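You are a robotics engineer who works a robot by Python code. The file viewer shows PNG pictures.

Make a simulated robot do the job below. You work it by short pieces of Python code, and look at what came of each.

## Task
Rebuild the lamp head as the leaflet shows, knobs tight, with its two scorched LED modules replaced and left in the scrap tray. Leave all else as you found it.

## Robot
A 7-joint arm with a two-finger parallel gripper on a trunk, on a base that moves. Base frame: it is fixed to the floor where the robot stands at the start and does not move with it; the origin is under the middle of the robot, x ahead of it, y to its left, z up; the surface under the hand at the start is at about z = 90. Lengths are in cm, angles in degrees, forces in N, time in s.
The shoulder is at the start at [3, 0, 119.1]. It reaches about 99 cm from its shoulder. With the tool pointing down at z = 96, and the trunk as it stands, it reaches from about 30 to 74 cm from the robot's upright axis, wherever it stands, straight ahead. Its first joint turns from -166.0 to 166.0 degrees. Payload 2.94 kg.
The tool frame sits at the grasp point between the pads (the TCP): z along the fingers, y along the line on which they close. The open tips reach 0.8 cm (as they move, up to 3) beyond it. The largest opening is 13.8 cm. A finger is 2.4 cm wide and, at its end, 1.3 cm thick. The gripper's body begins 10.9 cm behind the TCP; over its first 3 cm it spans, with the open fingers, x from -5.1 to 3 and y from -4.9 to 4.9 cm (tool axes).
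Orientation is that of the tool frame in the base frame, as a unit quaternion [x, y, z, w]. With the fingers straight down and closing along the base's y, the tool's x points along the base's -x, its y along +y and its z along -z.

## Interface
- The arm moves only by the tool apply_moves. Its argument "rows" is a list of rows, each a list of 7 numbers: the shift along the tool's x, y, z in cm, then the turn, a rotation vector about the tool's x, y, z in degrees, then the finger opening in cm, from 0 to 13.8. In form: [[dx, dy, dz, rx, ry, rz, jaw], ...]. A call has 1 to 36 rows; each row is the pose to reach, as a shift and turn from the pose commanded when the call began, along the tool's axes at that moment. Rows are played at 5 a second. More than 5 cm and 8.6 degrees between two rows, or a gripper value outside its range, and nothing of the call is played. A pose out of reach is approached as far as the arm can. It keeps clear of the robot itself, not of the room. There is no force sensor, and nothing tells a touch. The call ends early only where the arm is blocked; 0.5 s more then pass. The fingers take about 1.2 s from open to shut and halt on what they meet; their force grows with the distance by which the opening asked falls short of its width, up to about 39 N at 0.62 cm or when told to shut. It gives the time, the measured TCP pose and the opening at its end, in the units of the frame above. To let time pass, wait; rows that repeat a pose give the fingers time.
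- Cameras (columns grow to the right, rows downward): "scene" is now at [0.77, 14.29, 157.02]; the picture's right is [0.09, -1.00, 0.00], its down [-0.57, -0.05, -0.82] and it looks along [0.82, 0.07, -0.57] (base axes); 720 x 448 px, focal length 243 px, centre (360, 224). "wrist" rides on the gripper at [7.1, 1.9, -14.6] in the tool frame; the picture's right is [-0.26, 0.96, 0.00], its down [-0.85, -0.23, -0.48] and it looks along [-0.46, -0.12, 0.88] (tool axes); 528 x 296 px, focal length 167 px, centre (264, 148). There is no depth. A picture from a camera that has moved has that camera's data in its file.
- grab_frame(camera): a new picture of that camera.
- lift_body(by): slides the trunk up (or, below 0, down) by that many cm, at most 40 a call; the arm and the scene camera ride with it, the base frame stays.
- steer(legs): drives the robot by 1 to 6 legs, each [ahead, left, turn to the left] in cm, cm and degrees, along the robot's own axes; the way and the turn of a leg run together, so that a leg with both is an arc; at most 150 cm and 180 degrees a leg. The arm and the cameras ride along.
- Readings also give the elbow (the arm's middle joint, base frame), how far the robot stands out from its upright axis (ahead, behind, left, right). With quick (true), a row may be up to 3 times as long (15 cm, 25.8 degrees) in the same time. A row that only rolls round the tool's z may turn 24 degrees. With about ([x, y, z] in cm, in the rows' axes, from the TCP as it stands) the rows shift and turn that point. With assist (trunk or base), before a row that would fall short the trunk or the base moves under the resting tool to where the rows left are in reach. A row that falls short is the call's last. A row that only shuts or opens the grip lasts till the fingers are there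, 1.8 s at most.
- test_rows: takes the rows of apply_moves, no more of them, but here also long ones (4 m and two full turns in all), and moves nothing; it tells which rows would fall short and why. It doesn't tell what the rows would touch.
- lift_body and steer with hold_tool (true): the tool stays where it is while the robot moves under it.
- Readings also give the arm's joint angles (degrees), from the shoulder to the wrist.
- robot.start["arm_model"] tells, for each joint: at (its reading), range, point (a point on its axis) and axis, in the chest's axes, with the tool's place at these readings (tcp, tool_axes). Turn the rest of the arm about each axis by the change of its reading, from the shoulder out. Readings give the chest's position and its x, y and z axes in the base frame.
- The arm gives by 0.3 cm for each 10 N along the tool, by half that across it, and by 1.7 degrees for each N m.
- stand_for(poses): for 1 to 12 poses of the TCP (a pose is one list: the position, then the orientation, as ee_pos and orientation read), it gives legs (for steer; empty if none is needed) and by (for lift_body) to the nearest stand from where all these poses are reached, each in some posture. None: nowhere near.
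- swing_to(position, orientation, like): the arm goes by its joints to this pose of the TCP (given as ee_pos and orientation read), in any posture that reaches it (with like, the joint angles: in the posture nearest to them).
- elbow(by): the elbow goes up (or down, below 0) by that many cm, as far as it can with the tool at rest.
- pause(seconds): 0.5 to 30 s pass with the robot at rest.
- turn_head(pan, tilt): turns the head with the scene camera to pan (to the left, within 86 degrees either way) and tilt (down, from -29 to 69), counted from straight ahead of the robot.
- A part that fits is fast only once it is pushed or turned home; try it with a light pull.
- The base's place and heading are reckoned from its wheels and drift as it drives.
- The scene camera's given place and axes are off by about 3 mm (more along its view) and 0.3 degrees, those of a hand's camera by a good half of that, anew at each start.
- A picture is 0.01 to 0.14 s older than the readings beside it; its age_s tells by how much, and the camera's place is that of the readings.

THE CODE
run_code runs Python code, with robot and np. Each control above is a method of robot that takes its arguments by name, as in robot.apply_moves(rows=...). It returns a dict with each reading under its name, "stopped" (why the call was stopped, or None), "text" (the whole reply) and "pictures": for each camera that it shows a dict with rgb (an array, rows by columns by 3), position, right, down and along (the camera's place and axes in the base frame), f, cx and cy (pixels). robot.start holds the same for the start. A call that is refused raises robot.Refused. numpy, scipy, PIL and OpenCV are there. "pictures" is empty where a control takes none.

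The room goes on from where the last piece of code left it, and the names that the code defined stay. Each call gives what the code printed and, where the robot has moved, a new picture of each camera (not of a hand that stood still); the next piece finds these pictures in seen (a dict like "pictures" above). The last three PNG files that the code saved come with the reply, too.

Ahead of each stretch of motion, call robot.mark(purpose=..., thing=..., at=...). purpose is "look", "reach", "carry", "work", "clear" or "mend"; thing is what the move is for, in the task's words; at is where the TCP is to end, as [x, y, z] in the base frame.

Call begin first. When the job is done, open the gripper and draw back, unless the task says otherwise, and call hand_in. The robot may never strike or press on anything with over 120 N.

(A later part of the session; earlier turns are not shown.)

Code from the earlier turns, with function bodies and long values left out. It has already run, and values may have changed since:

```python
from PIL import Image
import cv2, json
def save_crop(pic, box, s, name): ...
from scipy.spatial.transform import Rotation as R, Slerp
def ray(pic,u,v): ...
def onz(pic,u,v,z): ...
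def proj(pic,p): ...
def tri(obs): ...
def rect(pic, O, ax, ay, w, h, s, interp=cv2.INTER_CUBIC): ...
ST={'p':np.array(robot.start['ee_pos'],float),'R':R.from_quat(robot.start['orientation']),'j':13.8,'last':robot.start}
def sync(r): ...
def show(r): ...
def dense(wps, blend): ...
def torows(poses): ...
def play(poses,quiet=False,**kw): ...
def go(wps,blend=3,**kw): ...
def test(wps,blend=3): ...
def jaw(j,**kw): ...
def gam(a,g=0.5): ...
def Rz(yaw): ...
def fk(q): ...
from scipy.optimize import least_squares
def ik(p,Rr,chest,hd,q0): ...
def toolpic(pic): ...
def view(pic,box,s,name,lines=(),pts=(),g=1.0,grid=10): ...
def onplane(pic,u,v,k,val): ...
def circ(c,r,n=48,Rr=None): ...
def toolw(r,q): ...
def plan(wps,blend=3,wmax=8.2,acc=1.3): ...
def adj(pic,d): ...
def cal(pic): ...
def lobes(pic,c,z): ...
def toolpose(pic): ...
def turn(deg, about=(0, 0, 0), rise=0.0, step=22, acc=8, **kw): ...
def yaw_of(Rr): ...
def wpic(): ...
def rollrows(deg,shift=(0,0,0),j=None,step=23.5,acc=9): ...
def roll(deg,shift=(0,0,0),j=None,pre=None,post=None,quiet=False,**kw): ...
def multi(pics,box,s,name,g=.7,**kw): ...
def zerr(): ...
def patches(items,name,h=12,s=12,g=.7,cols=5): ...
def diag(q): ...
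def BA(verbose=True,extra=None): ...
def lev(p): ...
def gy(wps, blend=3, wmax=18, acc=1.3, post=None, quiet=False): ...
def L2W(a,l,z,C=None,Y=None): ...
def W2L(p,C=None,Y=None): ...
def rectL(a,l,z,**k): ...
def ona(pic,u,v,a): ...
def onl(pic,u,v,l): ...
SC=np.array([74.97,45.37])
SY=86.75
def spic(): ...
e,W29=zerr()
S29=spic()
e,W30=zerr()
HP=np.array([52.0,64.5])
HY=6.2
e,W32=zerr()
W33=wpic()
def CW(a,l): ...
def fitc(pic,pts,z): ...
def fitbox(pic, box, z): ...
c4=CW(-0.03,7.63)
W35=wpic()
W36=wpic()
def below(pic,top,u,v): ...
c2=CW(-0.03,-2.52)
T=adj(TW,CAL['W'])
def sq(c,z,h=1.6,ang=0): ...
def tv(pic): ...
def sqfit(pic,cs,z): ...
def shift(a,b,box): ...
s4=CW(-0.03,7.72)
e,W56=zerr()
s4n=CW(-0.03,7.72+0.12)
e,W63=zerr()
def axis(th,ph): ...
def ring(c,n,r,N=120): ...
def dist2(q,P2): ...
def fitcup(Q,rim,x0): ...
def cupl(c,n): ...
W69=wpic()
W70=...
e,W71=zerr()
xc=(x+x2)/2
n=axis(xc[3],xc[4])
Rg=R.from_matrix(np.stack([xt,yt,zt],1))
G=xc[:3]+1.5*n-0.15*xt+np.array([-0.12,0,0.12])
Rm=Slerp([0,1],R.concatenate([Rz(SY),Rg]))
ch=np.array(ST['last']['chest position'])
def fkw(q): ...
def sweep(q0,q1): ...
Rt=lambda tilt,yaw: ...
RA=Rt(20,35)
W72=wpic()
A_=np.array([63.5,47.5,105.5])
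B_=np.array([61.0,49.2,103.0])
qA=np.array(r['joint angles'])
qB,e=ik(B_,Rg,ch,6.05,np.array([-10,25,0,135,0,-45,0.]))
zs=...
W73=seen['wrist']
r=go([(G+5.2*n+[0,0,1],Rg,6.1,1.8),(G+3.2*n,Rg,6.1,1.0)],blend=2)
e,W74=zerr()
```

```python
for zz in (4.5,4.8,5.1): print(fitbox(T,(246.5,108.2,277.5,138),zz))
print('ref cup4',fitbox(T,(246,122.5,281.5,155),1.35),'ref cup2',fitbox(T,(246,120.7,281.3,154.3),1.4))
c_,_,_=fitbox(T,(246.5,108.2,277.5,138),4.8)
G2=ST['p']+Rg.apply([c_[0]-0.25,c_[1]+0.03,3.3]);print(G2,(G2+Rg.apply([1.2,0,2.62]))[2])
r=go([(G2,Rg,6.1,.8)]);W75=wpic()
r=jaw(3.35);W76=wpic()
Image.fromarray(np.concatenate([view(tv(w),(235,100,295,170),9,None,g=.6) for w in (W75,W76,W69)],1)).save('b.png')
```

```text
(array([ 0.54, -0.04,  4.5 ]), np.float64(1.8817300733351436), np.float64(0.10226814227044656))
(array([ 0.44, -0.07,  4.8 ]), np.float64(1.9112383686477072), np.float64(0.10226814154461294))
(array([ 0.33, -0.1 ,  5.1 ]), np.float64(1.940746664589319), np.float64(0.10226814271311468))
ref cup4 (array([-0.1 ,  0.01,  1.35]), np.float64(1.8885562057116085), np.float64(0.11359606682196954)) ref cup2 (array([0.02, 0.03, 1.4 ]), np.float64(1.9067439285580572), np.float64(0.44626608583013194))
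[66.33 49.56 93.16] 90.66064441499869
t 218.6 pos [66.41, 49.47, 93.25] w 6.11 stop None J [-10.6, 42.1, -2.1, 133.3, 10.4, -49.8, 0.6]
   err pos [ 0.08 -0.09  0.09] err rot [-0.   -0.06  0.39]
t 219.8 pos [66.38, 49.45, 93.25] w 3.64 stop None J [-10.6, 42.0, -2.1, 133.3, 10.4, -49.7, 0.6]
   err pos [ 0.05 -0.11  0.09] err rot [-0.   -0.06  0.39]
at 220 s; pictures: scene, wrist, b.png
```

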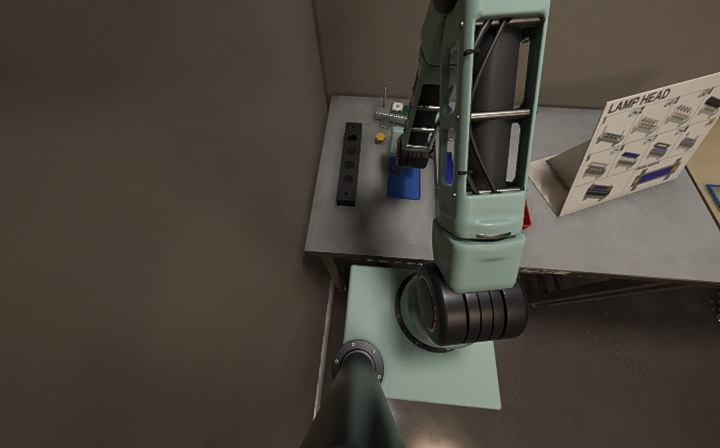

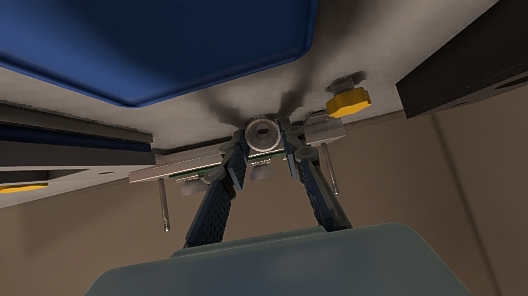

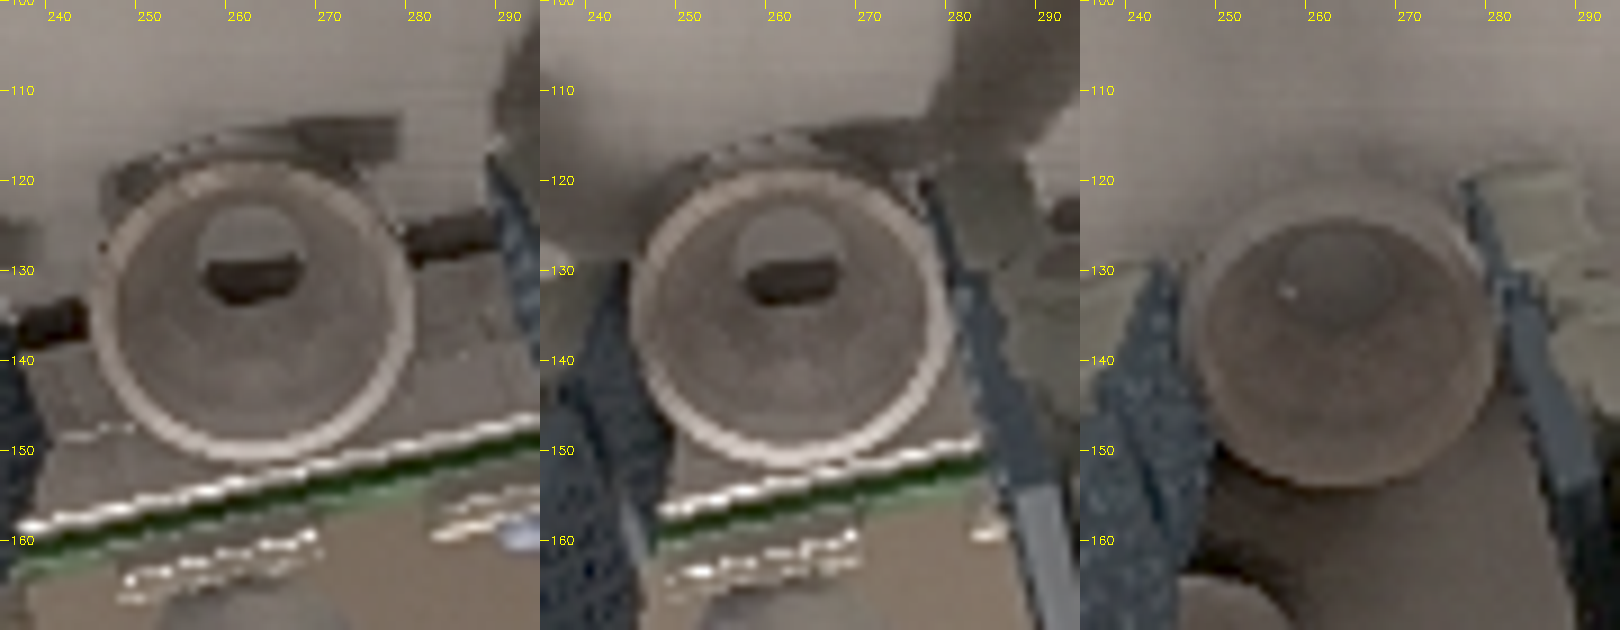

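```python
c_,rr,_=fitbox(T,(245,118.6,280.8,152),1.4);print(c_,rr)
c4n=CW(-0.03,7.63+0.36)
robot.mark(purpose='carry',thing='left reflector cup',at=[*c4n,98.4])
B2=np.array([62.5,49.4,103.0]);A2=np.array([65.0,50.5,105.5])
r=go([(G2+[-0.6,0,3],Rg,3.35,1.0),(B2,Rg,3.35,2.2)],blend=2)
qB=np.array(r['joint angles']);qA,e=ik(A2,Rz(60),ch,6.05,np.array([-20,32,-20,92,13,57,-60.]))
tp=np.array([fkw(qB+(qA-qB)*t)[0]+fkw(qB+(qA-qB)*t)[1].apply([[sx*1.9,sy*3.2,3.5] for sx in(-1,1) for sy in (-1,1)]) for t in np.linspace(0,1,21)]).reshape(-1,3)
print(qB,qA,tp[:,2].min(),tp[:,0].max())
if tp[:,2].min()>94 and tp[:,0].max()<71.5:
    r=robot.swing_to(position=A2.tolist(),orientation=Rz(60).as_quat().tolist(),like=qA.tolist())
    ST['last']=r;ST['p']=A2.copy();ST['R']=Rz(60);ST['yaw']=60;show(r)
    if not r['stopped']:
        r=gy([([*c4n,103.3],SY,3.35,2.2),([*c4n,99.4],SY,3.35,1.0)],blend=1.5);e,W77=zerr();print(e)
        Image.fromarray(np.concatenate([view(tv(w),(235,100,295,170),9,None,g=.6) for w in (W70,W77,W76)],1)).save('b.png')
```

```text
[0.29 0.02 1.4 ] 1.8971316640661247
t 221.8 pos [62.38, 49.44, 102.98] w 3.64 stop None J [-13.3, 21.1, -3.2, 142.8, 14.7, -38.7, -3.7]
   err pos [-0.12  0.04 -0.02] err rot [-0.   -0.06  0.39]
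[-13.3  21.1  -3.2 142.8  14.7 -38.7  -3.7] [-20.16  33.6  -20.51  88.83  12.95  59.92 -57.68] 95.1585733307894 71.38986457437
t 224.9 pos [64.84, 50.48, 105.51] w 3.64 stop None J [-19.8, 33.2, -19.9, 89.1, 12.4, 59.7, -57.1]
   err pos [-0.16 -0.02  0.01] err rot [-0.04 -0.16 -0.25]
t 227.5 pos [75.41, 53.29, 99.44] w 3.64 stop None J [-11.7, 54.2, -10.9, 60.1, 9.7, 66.4, -79.4]
   err pos [ 0.04 -0.06  0.04] err rot [ 0.16 -0.17 -0.07]
0.018290430749999587
at 227 s; pictures: scene, wrist, b.png
```

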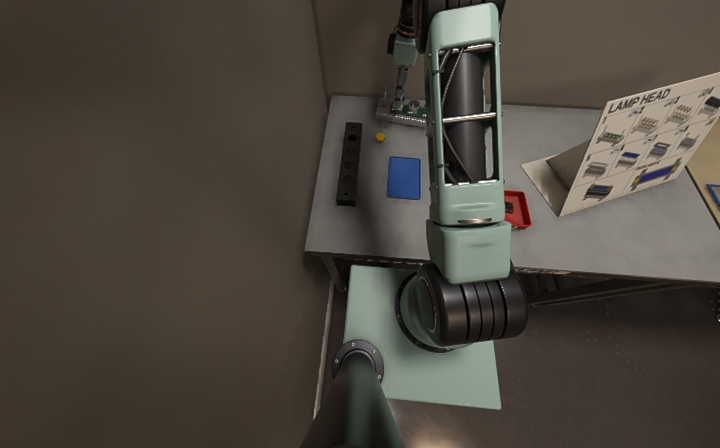

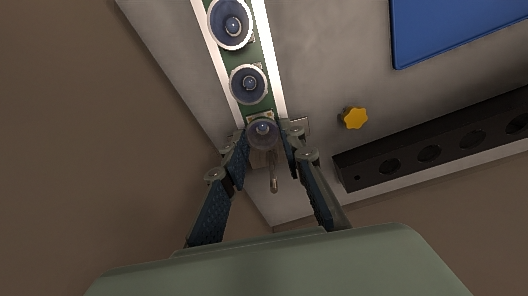

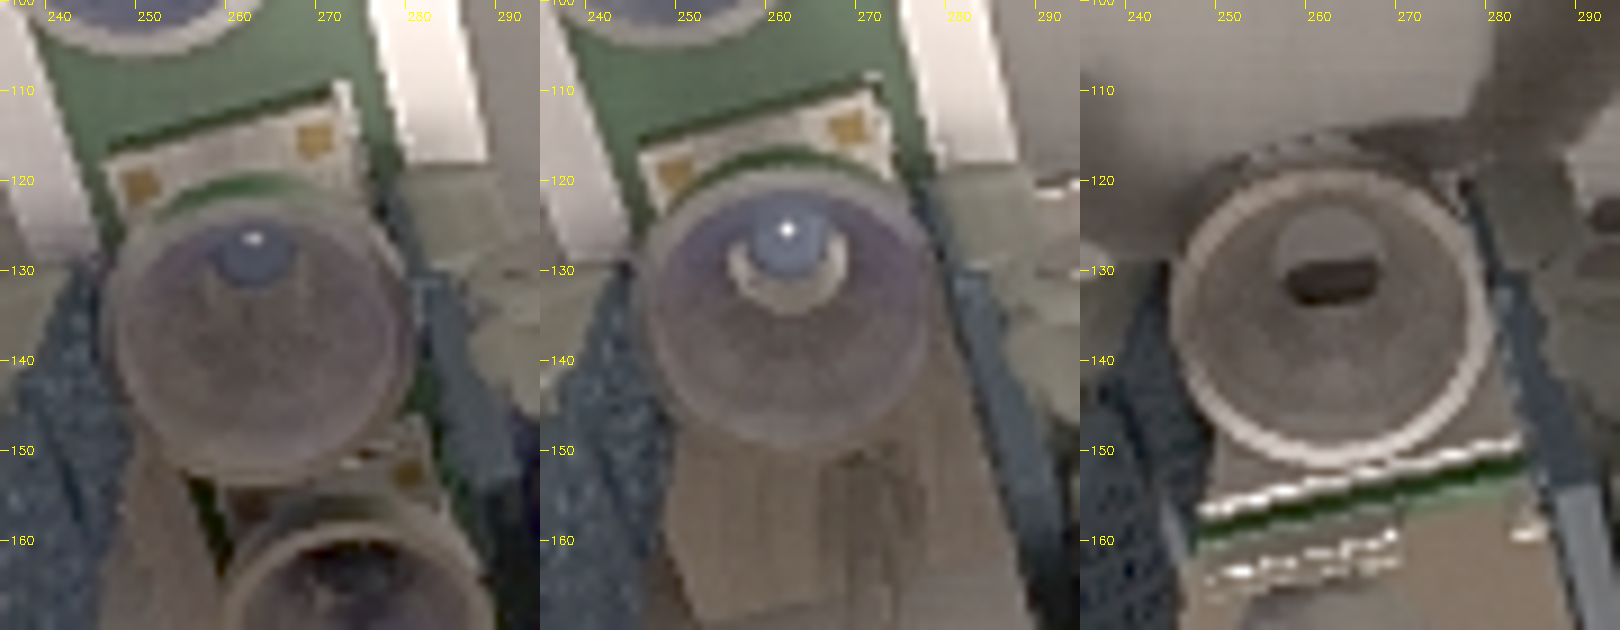

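```python
r=gy([([*c4n,98.2],SY,3.35,.3)]);e,W78=zerr();print(e,toolpose(W78)[0])
Image.fromarray(np.concatenate([view(tv(w),(235,100,295,170),9,None,g=.6) for w in (W71,W78,W36)],1)).save('b.png')
```

```text
t 228.8 pos [75.39, 53.32, 98.4] w 3.64 stop None J [-11.5, 54.9, -10.7, 60.5, 9.8, 65.3, -79.5]
   err pos [ 0.02 -0.03  0.2 ] err rot [ 0.24 -0.09 -0.07]
0.15134927744999516 [75.42 53.4  98.3 ]
at 229 s; pictures: scene, wrist, b.png
```

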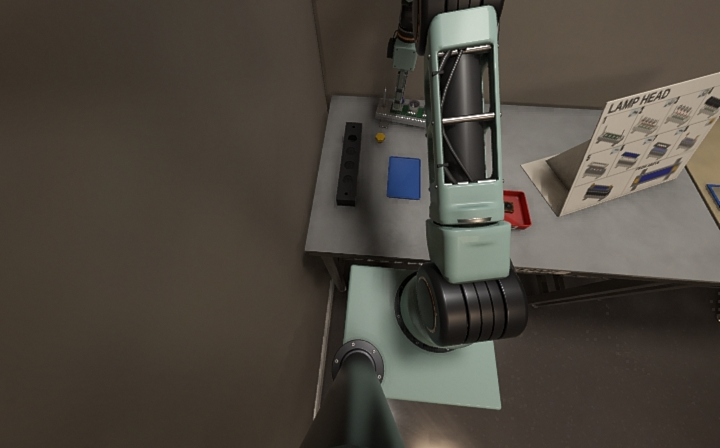

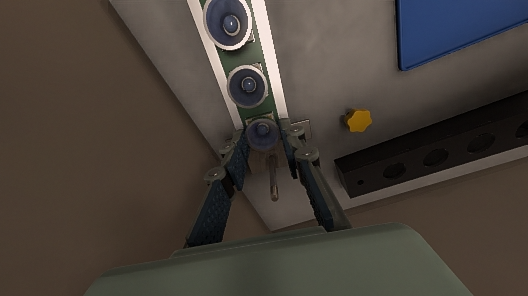

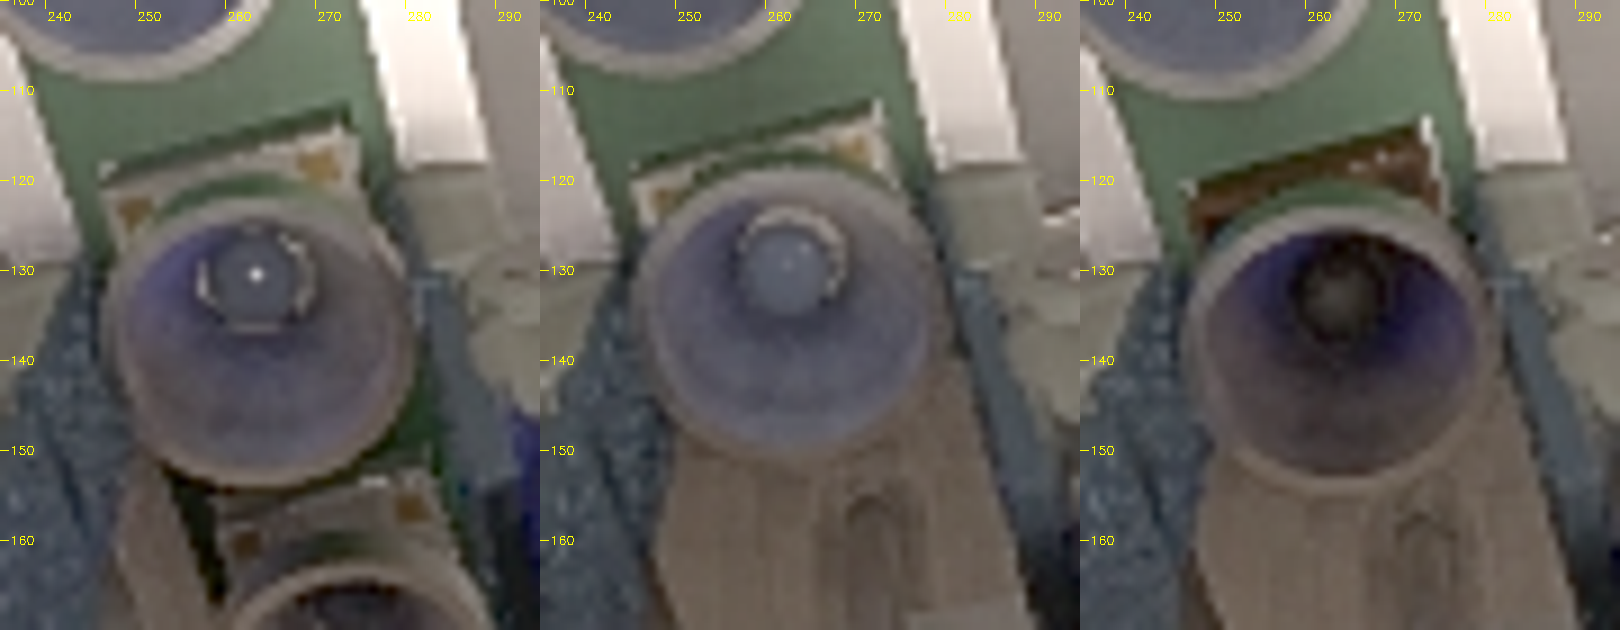

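```python
c4m=CW(-0.03,7.63+0.36+0.13)
r=gy([([*c4m,98.2],SY,3.35,.3)],quiet=True);W79=wpic()
robot.mark(purpose='clear',thing='left reflector cup',at=[*c4m,105])
r=jaw(5.6);W80=wpic()
Image.fromarray(np.concatenate([view(tv(w),(235,100,295,170),9,None,g=.6) for w in (W72,W79,W80)],1)).save('b.png')
view(cal(W80),(195,0,305,165),8,'a.png',g=.7)
```

```text
t 230.0 pos [75.22, 53.5, 98.26] w 5.61 stop None J [-11.8, 54.9, -10.7, 60.6, 9.7, 65.1, -79.2]
   err pos [-0.16  0.02  0.06] err rot [ 0.08 -0.08 -0.07]
at 230 s; pictures: scene, wrist, b.png, a.png
```

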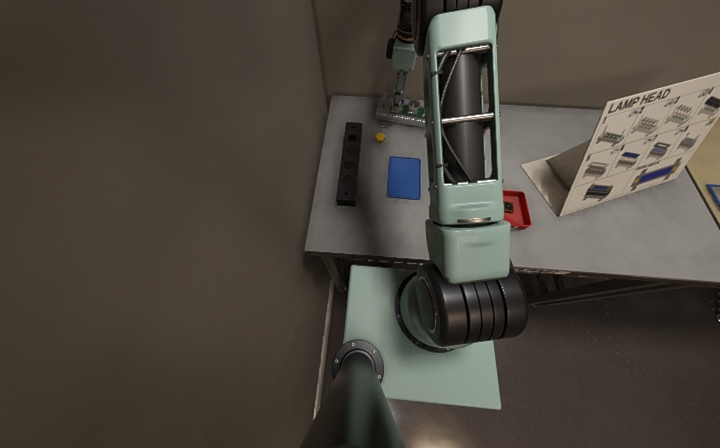

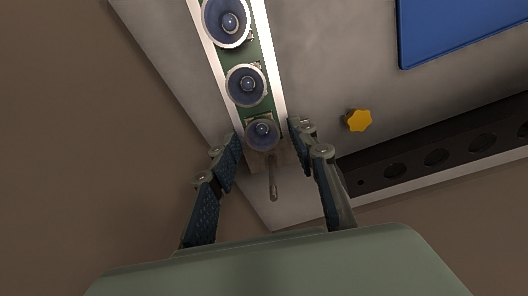

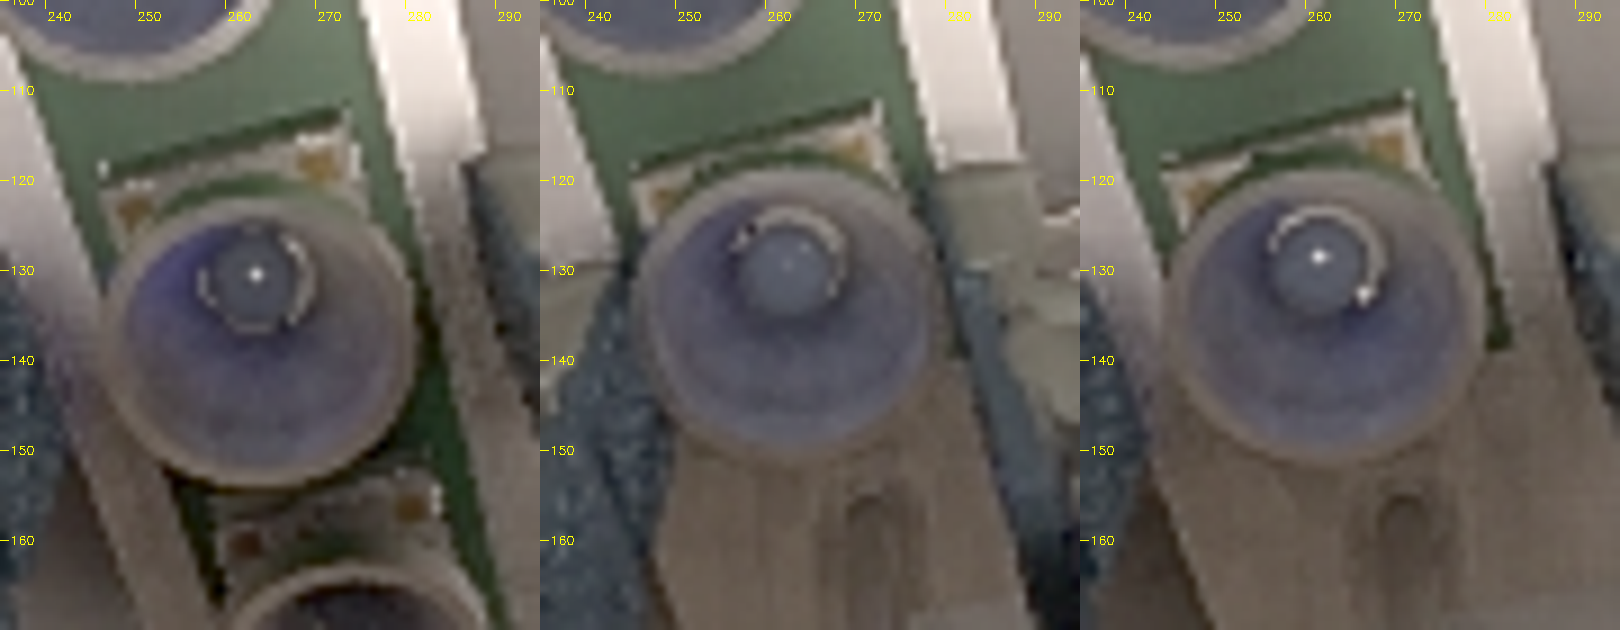

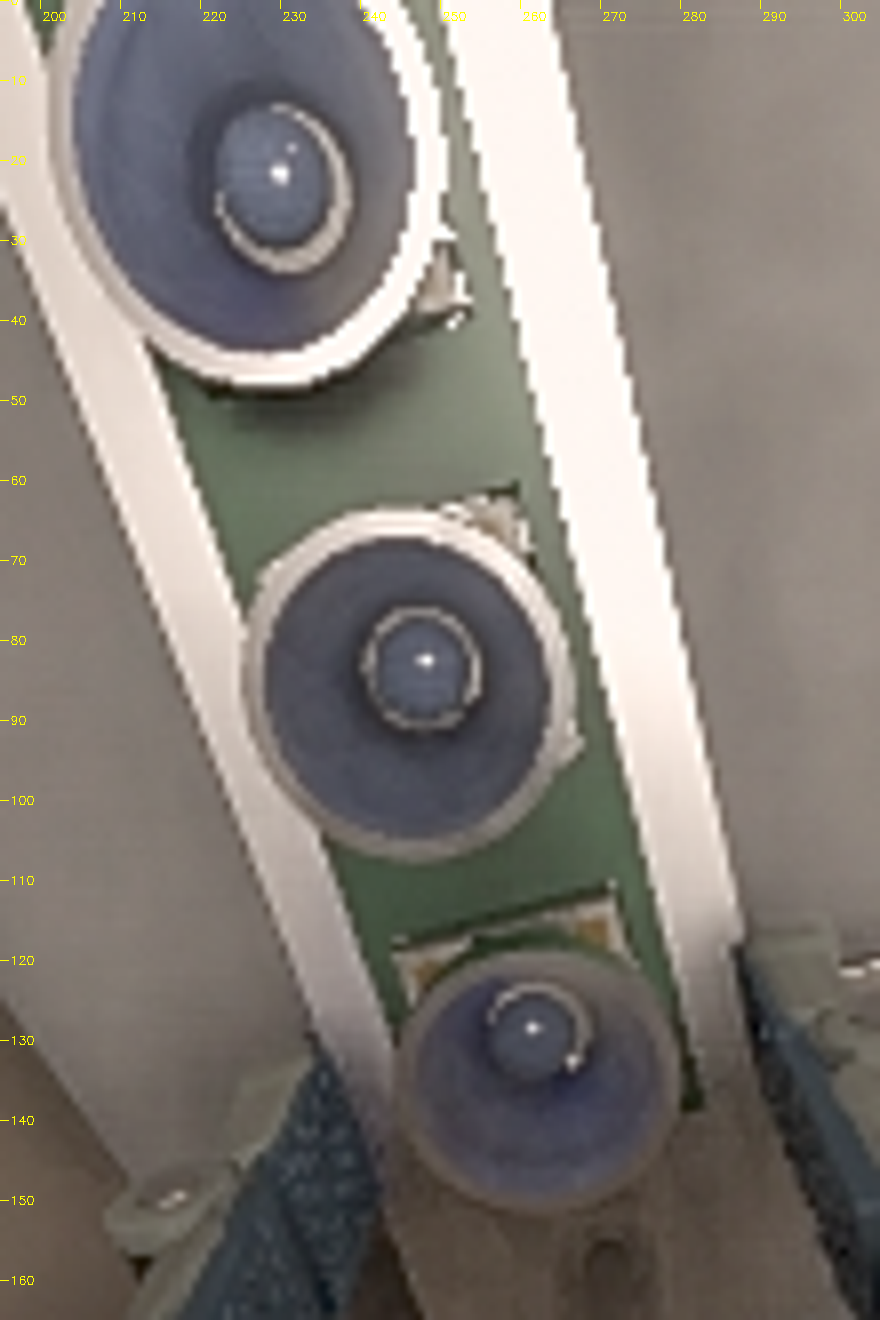

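```python
def gray(p): return cv2.cvtColor(p['rgb'],cv2.COLOR_RGB2GRAY).astype(np.float32)
def track(A,B,pt,h=9,z=None):
    # where the patch of A about the 3D point (on a level plane) lies in B
    Qa,Qb=cal(A),cal(B);ua=proj(Qa,pt)
    c=[(ua[0]+a,ua[1]+b) for a,b in [(-h,-h),(h,-h),(h,h),(-h,h)]]
    w=np.array([onz(Qa,u,v,pt[2]) for u,v in c]);ub=proj(Qb,w)
    N=6*h;dst=np.float32([[0,0],[N,0],[N,N],[0,N]]);m=15
    Ha=cv2.getPerspectiveTransform(dst-.5,np.float32(c)-.5);Hb=cv2.getPerspectiveTransform(dst-.5+m,np.float32(ub)-.5)
    Ia=cv2.warpPerspective(gray(A),Ha,(N,N),flags=cv2.INTER_CUBIC|cv2.WARP_INVERSE_MAP);Ib=cv2.warpPerspective(gray(B),Hb,(N+2*m,N+2*m),flags=cv2.INTER_CUBIC|cv2.WARP_INVERSE_MAP)
    res=cv2.matchTemplate(Ib,Ia,cv2.TM_CCOEFF_NORMED);_,mx,_,loc=cv2.minMaxLoc(res)
    M=np.float32([[1,0,loc[0]],[0,1,loc[1]]])
    try: cc,M=cv2.findTransformECC(Ia,Ib,M,cv2.MOTION_TRANSLATION,(3,100,1e-5),None,3)
    except cv2.error: cc=0
    q=Hb@np.array([N/2-.5+M[0,2],N/2-.5+M[1,2],1]);return q[:2]/q[2]+.5,cc
def relpose(A,B,feats,verbose=True):
    # true tool pose of B, taking A's given pose as true; feats: (u,v,z,h) in A
    Qa,Qb=cal(A),cal(B);P3=[onz(Qa,u,v,z) for u,v,z,h in feats];tr=[track(A,B,p_,f[3]) for p_,f in zip(P3,feats)]
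    pb,Rb=toolpose(B)
    def cam(x):
        D=R.from_rotvec(np.radians(x[3:]));return dict(Qb,position=pb+x[:3]+D.apply(Qb['position']-pb),right=D.apply(Qb['right']),down=D.apply(Qb['down']),along=D.apply(Qb['along']))
    ok=[i for i,t in enumerate(tr) if t[1]>.8]
    f=lambda x:np.r_[np.concatenate([(proj(cam(x),P3[i])-tr[i][0])/.2 for i in ok]),x/[.3,.3,.3,.2,.2,.5]]
    s=least_squares(f,np.zeros(6),loss='soft_l1');sd=np.sqrt(np.diag(np.linalg.inv(s.jac.T@s.jac)))
    if verbose: print('cc',[round(t[1],2) for t in tr],'res px',np.round(s.fun[:-6]*.2,1))
    pa,Ra=toolpose(A);Rn=R.from_rotvec(np.radians(s.x[3:]))*Rb
    return pb+s.x[:3]-pa,np.degrees((Rn*Ra.inv()).as_rotvec()),sd
F35=[(249,90,96.9,20),(360,124,92.5,14),(337,163,90.3,8),(350,197,93.9,10),(396,172,93.9,13),(275,198,101.3,7),(272,232,90.3,8),(232,28,95.0,9)][:-1]
d,rv,sd=relpose(W35,W80,F35);print(d,rv,sd)
print('offset change',d-(np.array([*c4m,98.2])-np.array([*c4,98.4])))
d,rv,sd=relpose(W35,W56,F35);print('check with an older picture',d-(np.array([*s4,96.92])-np.array([*c4,98.4])),rv)
d,rv,sd=relpose(W35,W63,F35);print('check with an older picture',d-(np.array([*s4n,97.75])-np.array([*c4,98.4])),rv)
d,rv,sd=relpose(W35,W77,F35);print('after swing',d-(np.array([*c4n,99.4])-np.array([*c4,98.4])),rv)
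```

```text
cc [0.96, 0.98, 0.78, 0.89, 0.95, 0.96, 0.91] res px [ 0.   0.   0.  -0.  -0.2  0.2  0.1 -0.1  0.  -0.  -0.  -0. ]
[-0.13  0.51  0.04] [-0.05 -0.03 -0.04] [0.01 0.02 0.03 0.09 0.09 0.06]
offset change [-0.16  0.03  0.24]
cc [0.97, 0.99, 0.96, 0.91, 0.96, 0.95, 0.96] res px [ 0.1 -0.1  0.2  0.  -0.1 -0.1  0.  -0.2 -0.2  0.1 -0.1  0.   3.2  4.3]
check with an older picture [0.02 0.08 0.05] [ 0.24 -0.25 -0.03]
cc [0.96, 0.99, 0.96, 0.89, 0.94, 0.96, 0.95] res px [ 0.1 -0.1  0.1  0.  -0.  -0.1 -0.1 -0.2 -0.   0.1 -0.2  0.1  0.5  0.7]
check with an older picture [-0.03  0.04  0.06] [ 0.25 -0.1   0.15]
cc [0.96, 0.98, 0.95, 0.89, 0.93, 0.86, 0.92] res px [-0.   0.1  0.1  0.  -0.1  0.1  0.1 -0.1  0.1 -0.  -0.1 -0.1 -0.1  0. ]
after swing [-0.09  0.04  0.14] [0.29 0.02 0.07]
at 230 s; pictures: none, as the robot has not moved
```

```python
ST['p']=ST['p']+np.array([-0.12,0.03,0.19])
p=ST['p'].copy()
robot.mark(purpose='reach',thing='black holder',at=[*HP,94.15])
r=gy([([p[0],p[1],106.5],SY,5.8,1.8),([58,61.5,105],25,7.4,3.5),([*HP,101.5],HY,7.4,2.2),([*HP,94.15],HY,7.4,1.2)],blend=[1.5,4,1.8]);e,W81=zerr();print(e)
HF=[(237,57,93.9,26),(256,119,93.9,19),(270,164,93.9,15),(280,198,93.9,13),(288,224,93.9,7)]
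for w in (W32,W33): print([np.round(shift(w,W81,(u-h,v-h,u+h,v+h)),2) for u,v,z,h in HF])
Image.fromarray(np.concatenate([view(tv(w),(180,0,340,260),4.5,None,g=.5) for w in (W32,W81)],1)).save('b.png')
```

```text
t 235.3 pos [52.12, 64.51, 94.04] w 7.37 stop None J [-45.7, 36.6, -24.6, 108.6, 22.7, 39.5, 7.5]
   err pos [ 0.12  0.01 -0.11] err rot [-0.11 -0.12 -0.13]
-0.1479568339500048
[array([-0.43, -0.08,  1.  ]), array([ 0.14, -0.08,  1.  ]), array([0.4 , 0.01, 0.99]), array([0.71, 0.06, 0.99]), array([ 1.03, -0.25,  0.98])]
[array([ 1.47, -0.5 ,  0.99]), array([ 0.68, -1.53,  1.  ]), array([-0.06, -2.28,  0.97]), array([-0.16, -2.69,  0.99]), array([-0.24, -2.8 ,  0.95])]
at 235 s; pictures: scene, wrist, b.png
```

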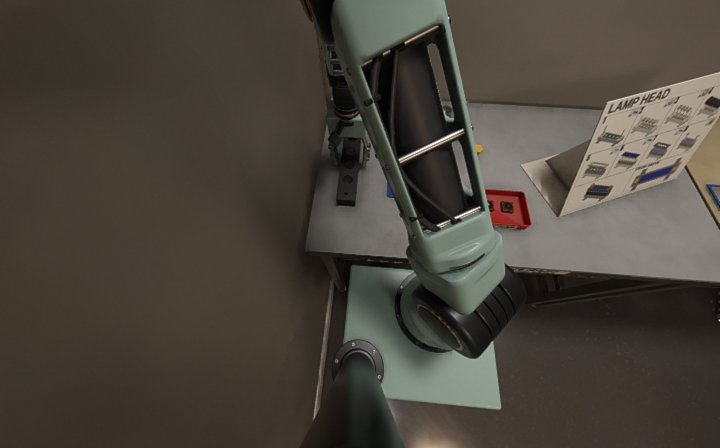

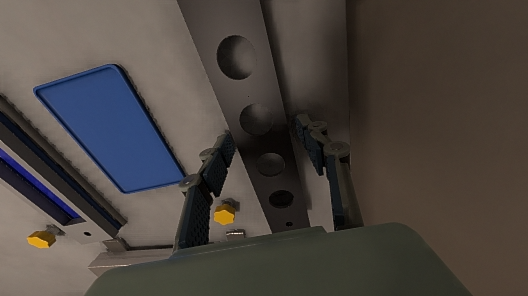

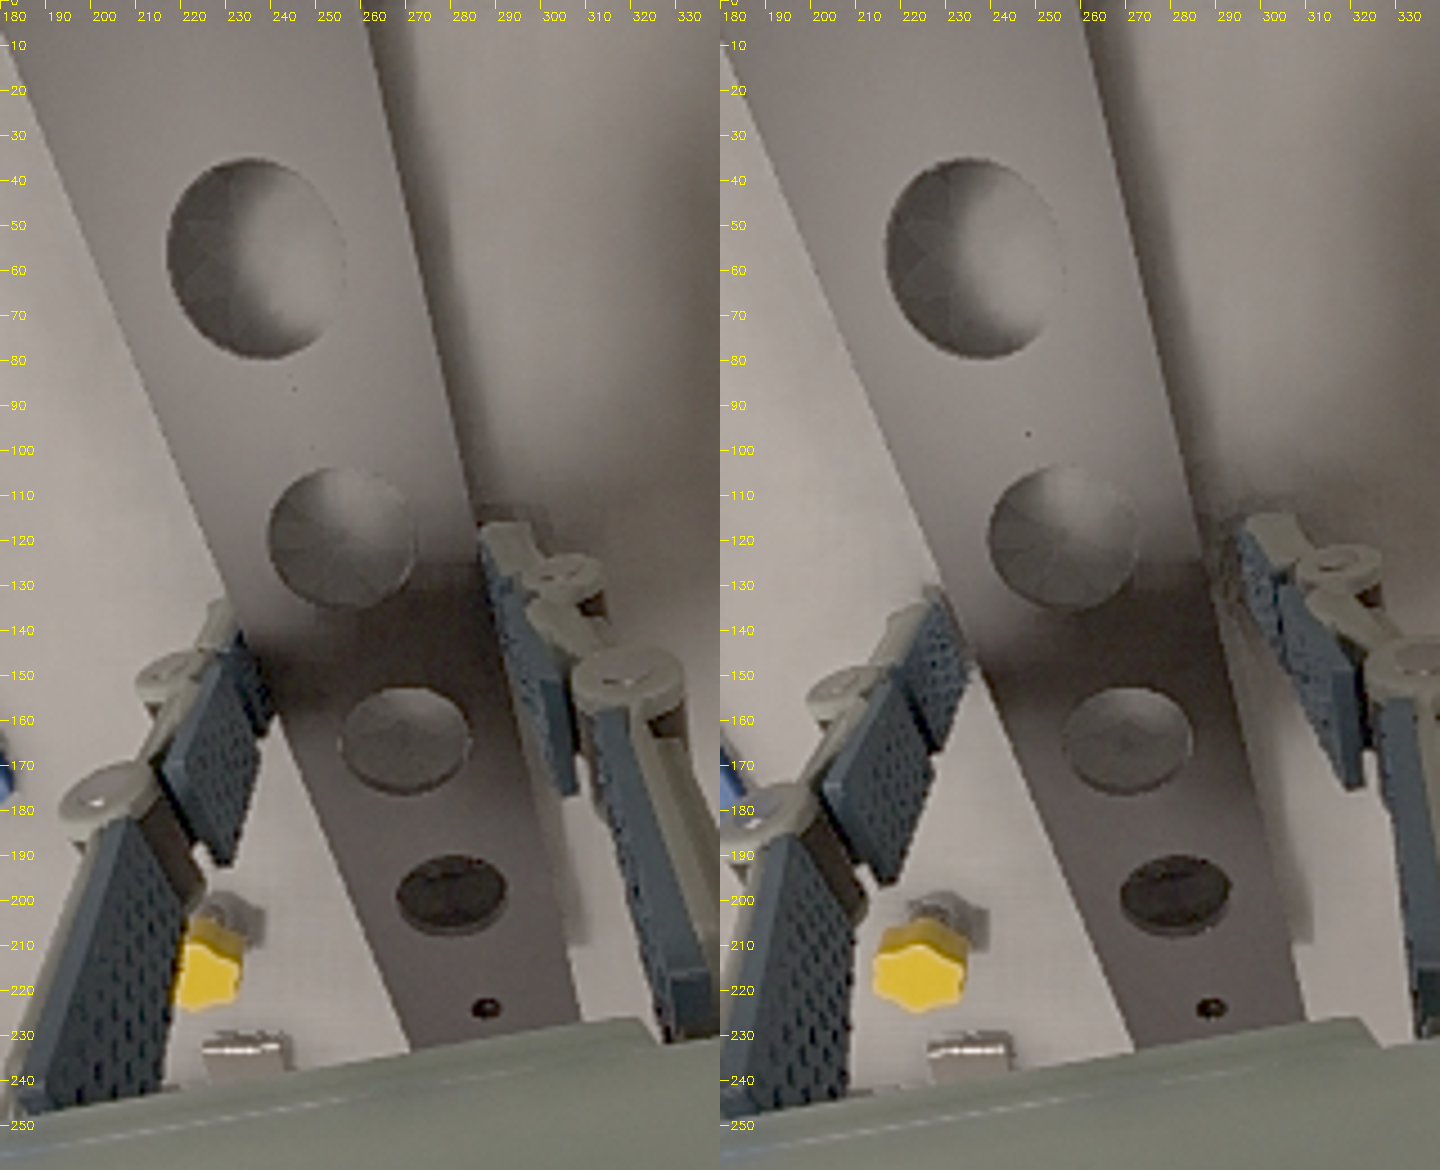

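```python
r=jaw(0);W82=wpic()
print([np.round(shift(W32,W82,(u-h,v-h,u+h,v+h)),2) for u,v,z,h in HF])
robot.mark(purpose='carry',thing='black holder',at=[*SC,97.5])
r=gy([([*HP,102],HY,0,2.0),([56,61,107],22,0,2.6),([*SC,108],SY,0,3.0),([*SC,105.9],SY,0,.8)],blend=[3,5,1.2],wmax=7.5,acc=1.0);e,W83=zerr();S83=spic();print(e)
print([np.round(shift(W32,W83,(u-h,v-h,u+h,v+h)),2) for u,v,z,h in HF[-1:]])
Image.fromarray(np.concatenate([view(tv(w),(180,0,380,260),3.8,None,g=.6) for w in (W30,W83)],1)).save('b.png')
view(cal(S83),(365,55,445,140),12,'a.png',g=.7)
view(cal(W83),(260,180,305,235),20,'c.png',g=.5,lines=[circ(L2W(0,12.45,101.3),.39)])
```

```text
t 236.4 pos [52.1, 64.52, 94.02] w 5.43 stop None J [-45.7, 36.6, -24.6, 108.7, 22.7, 39.4, 7.5]
   err pos [ 0.1   0.02 -0.13] err rot [-0.1  -0.23 -0.13]
[array([-0.9 ,  0.41,  1.  ]), array([-0.31,  0.35,  1.  ]), array([0.27, 0.33, 0.99]), array([0.35, 0.31, 0.99]), array([ 0.64, -0.03,  0.97])]
t 241.1 pos [75.19, 45.29, 105.76] w 5.43 stop None J [-6.5, 47.9, -14.2, 61.7, 10.9, 71.5, -87.2]
   err pos [ 0.22 -0.08 -0.14] err rot [-0.25 -0.07  0.01]
-0.1511774387500111
[array([ 0.79, -0.28,  0.92])]
at 241 s; pictures: scene, wrist, b.png, a.png, c.png
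```

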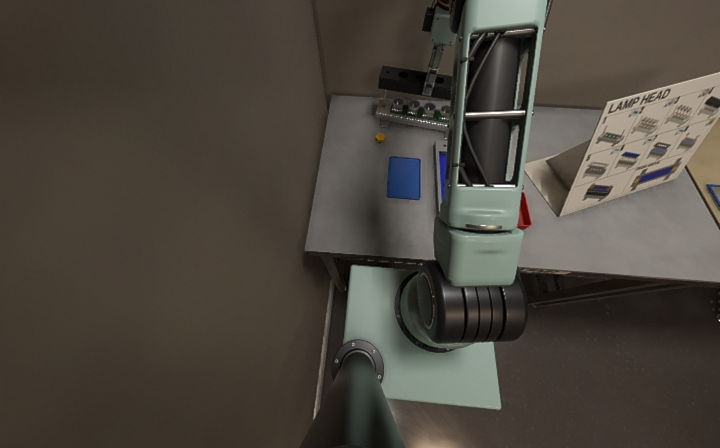

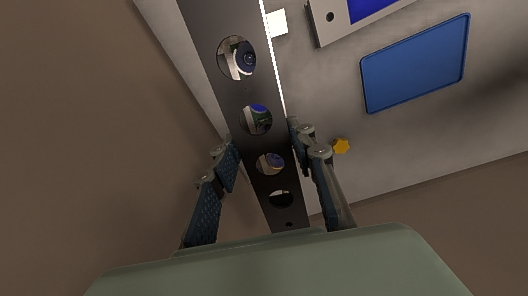

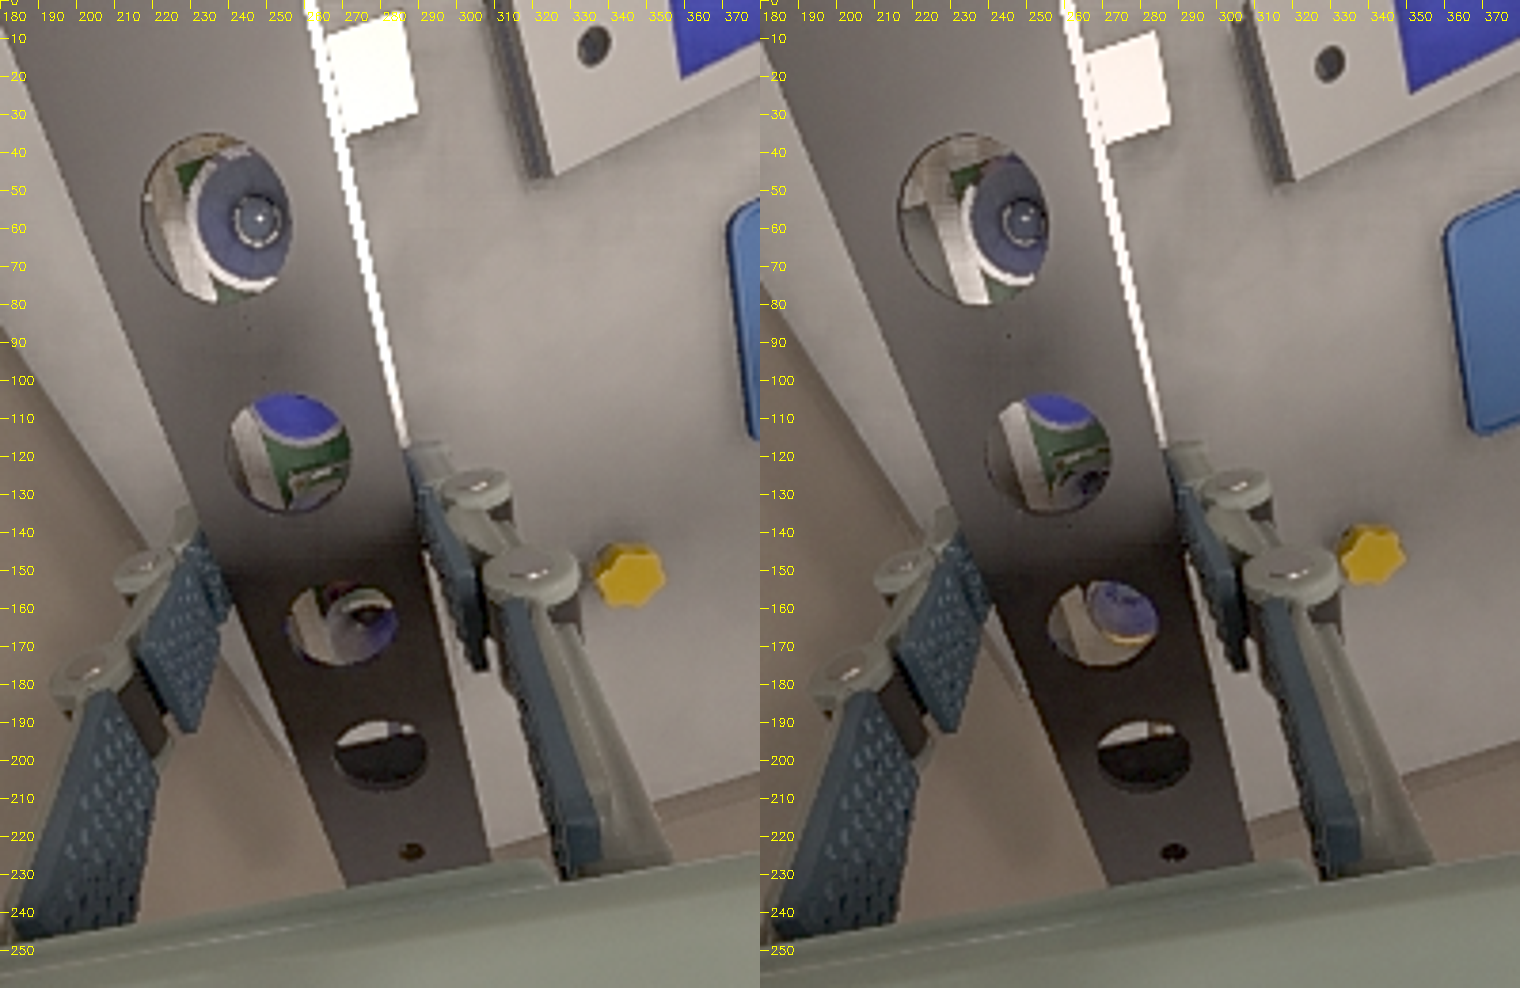

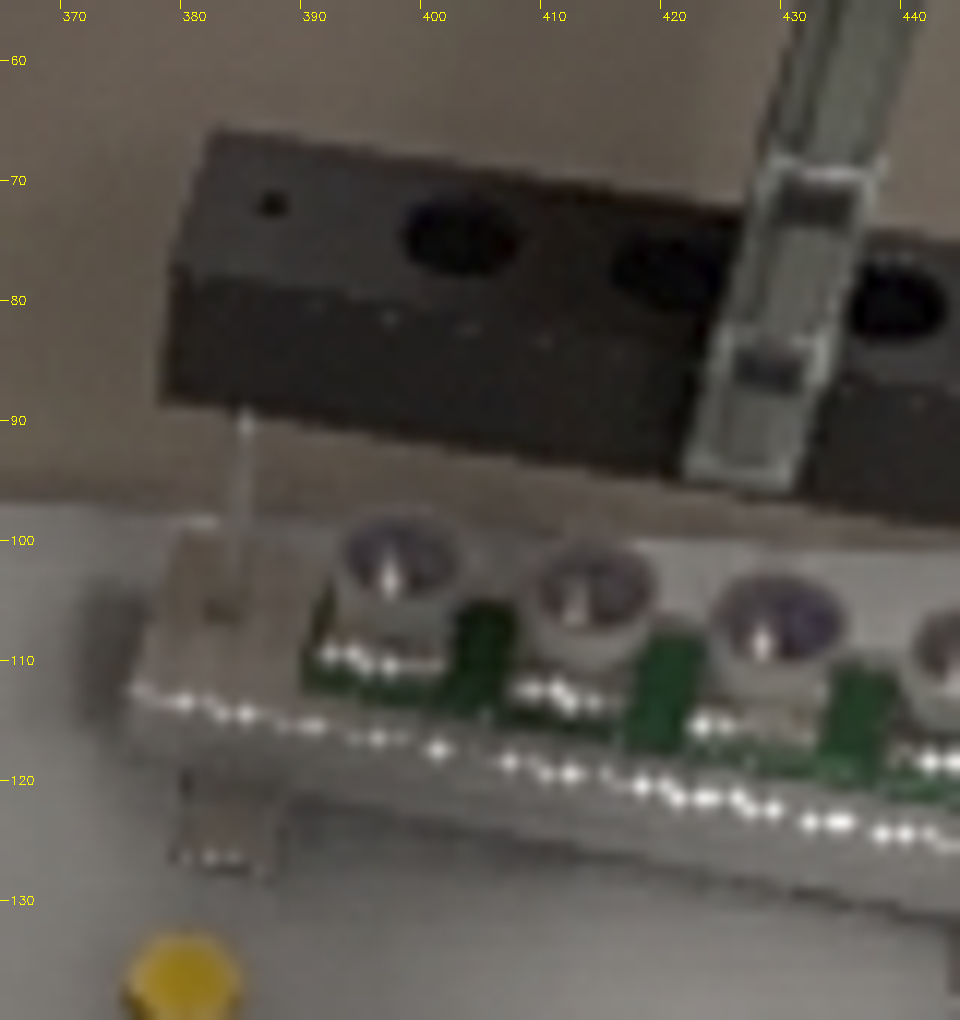

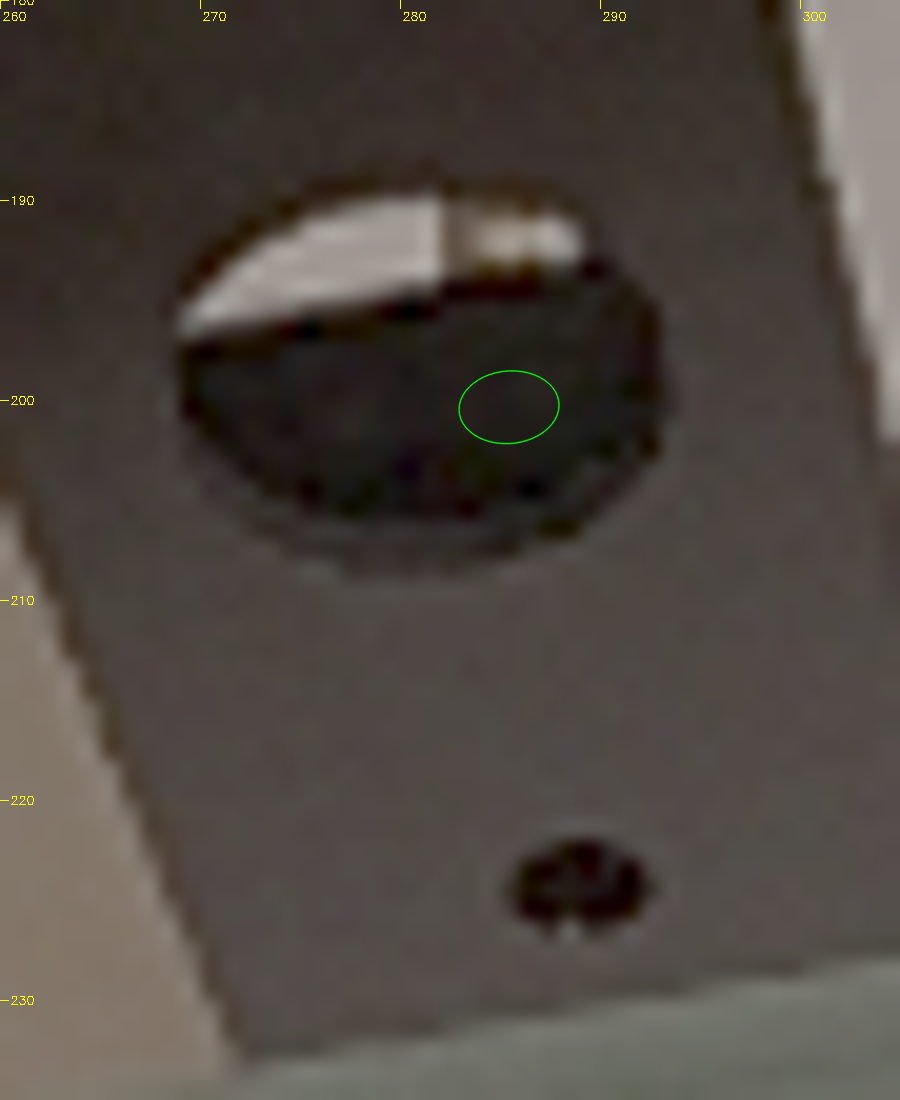

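```python
def inhand(A,B,feats,zt):
    # planar move of a held thing between two pictures, in the tool frame: dx,dy,dz,dyaw
    P3=[];U=[]
    for u,v,z,h in feats:
        s=shift(A,B,(u-h,v-h,u+h,v+h));P3.append(onz(T,u,v,zt));U.append([u+s[0],v+s[1]])
    P3=np.array(P3);U=np.array(U)
    f=lambda x:np.r_[(proj(T,R.from_euler('z',x[3],degrees=True).apply(P3)+x[:3])-U).ravel()/.15,x[2]/.1]
    s=least_squares(f,np.zeros(4));return s.x,np.round(s.fun[:-1]*.15,1)
ih,res=inhand(W32,W82,HF,0.1);print('in hand',ih,res)
F30=[(336,12,93.3,8),(324,42,92.8,8),(358,17,93.3,6),(283,24,90.7,11),(346,151,92.5,11),(246,57,95.0,7),(310,220,90.3,6)]
for A,nm in ((W30,'W30'),):
    d,rv,sd=relpose(A,W83,F30[:-1]);print(nm,d,rv,sd)
F29=[(284,16,90.7,13),(338,38,92.5,9),(362,171,92.5,12)]
d,rv,sd=relpose(W29,W30,F29);print('W29->W30',d,rv,sd)
d,rv,sd=relpose(W29,W83,F29);print('W29->W83',d,rv,sd)
```

```text
in hand [-0.01 -0.01 -0.03 -0.43] [ 0.   0.   0.  -0.  -0.2 -0.1  0.1 -0.1  0.   0.2]
cc [1.0, 0.99, 0.99, 0.98, 0.93, 0.73] res px [-0.   0.   0.1  0.1 -0.  -0.1 -0.  -0.  -0.   0. ]
W30 [ 0.04 -0.06  2.23] [-0.16  0.   -0.08] [0.05 0.06 0.07 0.17 0.19 0.11]
cc [0.97, 0.93, 0.94] res px [-0.1 -0.   0.1  0.  -0.  -0.1]
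W29->W30 [0.03 0.03 6.08] [-0.06 -0.13 -0.02] [0.05 0.05 0.07 0.2  0.2  0.11]
cc [0.97, 0.92, 0.92] res px [-0.1 -0.   0.2  0.1 -0.  -0.1]
W29->W83 [ 0.06 -0.03  8.32] [-0.19 -0.12 -0.04] [0.05 0.06 0.08 0.2  0.2  0.12]
at 241 s; pictures: none, as the robot has not moved
```

```python
SCh=SC+[-0.05,0.04];SYh=86.36
r=gy([([*SCh,105.65],SYh,0,.25),([*SCh,104.8],SYh,0,.25)],blend=0);e,W84=zerr();print(e)
d,rv,sd=relpose(W30,W84,F30[:-2]);print(d,rv)
print(shift(W83,W84,(280,217,296,231)))
```

```text
t 242.4 pos [74.93, 45.55, 104.64] w 5.43 stop None J [-6.6, 48.3, -14.1, 62.7, 11.0, 70.1, -86.8]
   err pos [ 0.01  0.14 -0.16] err rot [-0.16  0.01 -0.17]
-0.17036334709999323
cc [1.0, 0.99, 0.99, 0.99, 0.98] res px [ 0.   0.   0.   0.   0.  -0.  -0.1  0.  -0.  -0. ]
[-0.05  0.02  1.11] [-0.17  0.03 -0.45]
[ 0.09 -0.33  0.97]
at 242 s; pictures: scene, wrist
```

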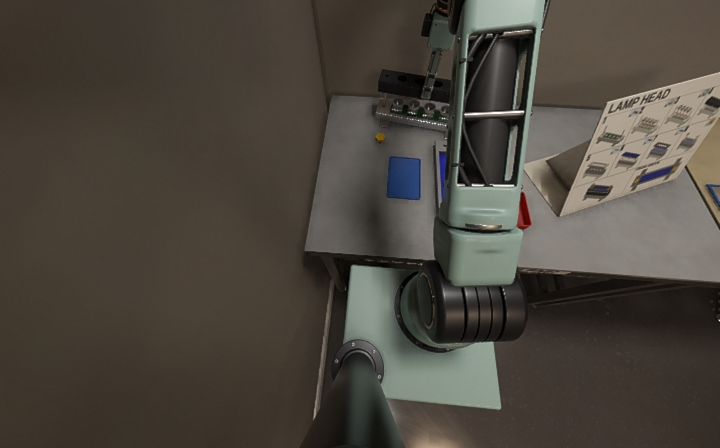

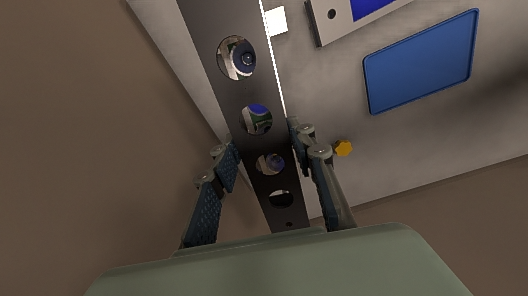

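```python
r=gy([([*SCh,101.4],SYh,0,.8),([*SCh,100.4],SYh,0,.3)],blend=0);e,W85=zerr();print(e,shift(W83,W85,(280,217,296,231)))
Rm=R.from_quat(r['orientation']);tl=np.degrees((Rm*ST['R'].inv()).as_rotvec())
if e<-0.02 and np.abs(tl[:2]).max()<.55:
    r=gy([([*SCh,98.3],SYh,0,.6),([*SCh,97.35],SYh,0,.3)],blend=0);e,W86=zerr();S86=spic();print(e)
    d,rv,sd=relpose(W29,W86,F29);print(d,rv)
    Image.fromarray(np.concatenate([view(tv(w),(180,0,380,260),3.8,None,g=.6) for w in (W29,W86)],1)).save('b.png')
    multi([S29,S86],(365,70,445,140),10,'a.png')
```

```text
t 244.4 pos [75.1, 45.43, 100.11] w 5.43 stop None J [-6.4, 50.9, -13.2, 65.4, 11.2, 64.8, -87.0]
   err pos [ 0.18  0.02 -0.29] err rot [-0.16  0.01 -0.17]
Traceback (most recent call last):
  File "code91", line 2, in <module>
    r=gy([([*SCh,101.4],SYh,0,.8),([*SCh,100.4],SYh,0,.3)],blend=0);e,W85=zerr();print(e,shift(W83,W85,(280,217,296,231)))
                                                                                         ~~~~~^^^^^^^^^^^^^^^^^^^^^^^^^^^
  File "code62", line 7, in shift
    cc,M=cv2.findTransformECC(Tm,B,M,cv2.MOTION_TRANSLATION,(3,200,1e-6),None,3)
         ~~~~~~~~~~~~~~~~~~~~^^^^^^^^^^^^^^^^^^^^^^^^^^^^^^^^^^^^^^^^^^^^^^^^^^^
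cv2.error: OpenCV(4.12.0) /io/opencv/modules/video/src/ecc.cpp:589: error: (-7:Iterations do not converge) The algorithm stopped before its convergence. The correlation is going to be minimized. Images may be uncorrelated or non-overlapped in function 'findTransformECC'
at 244 s; pictures: scene, wrist
```

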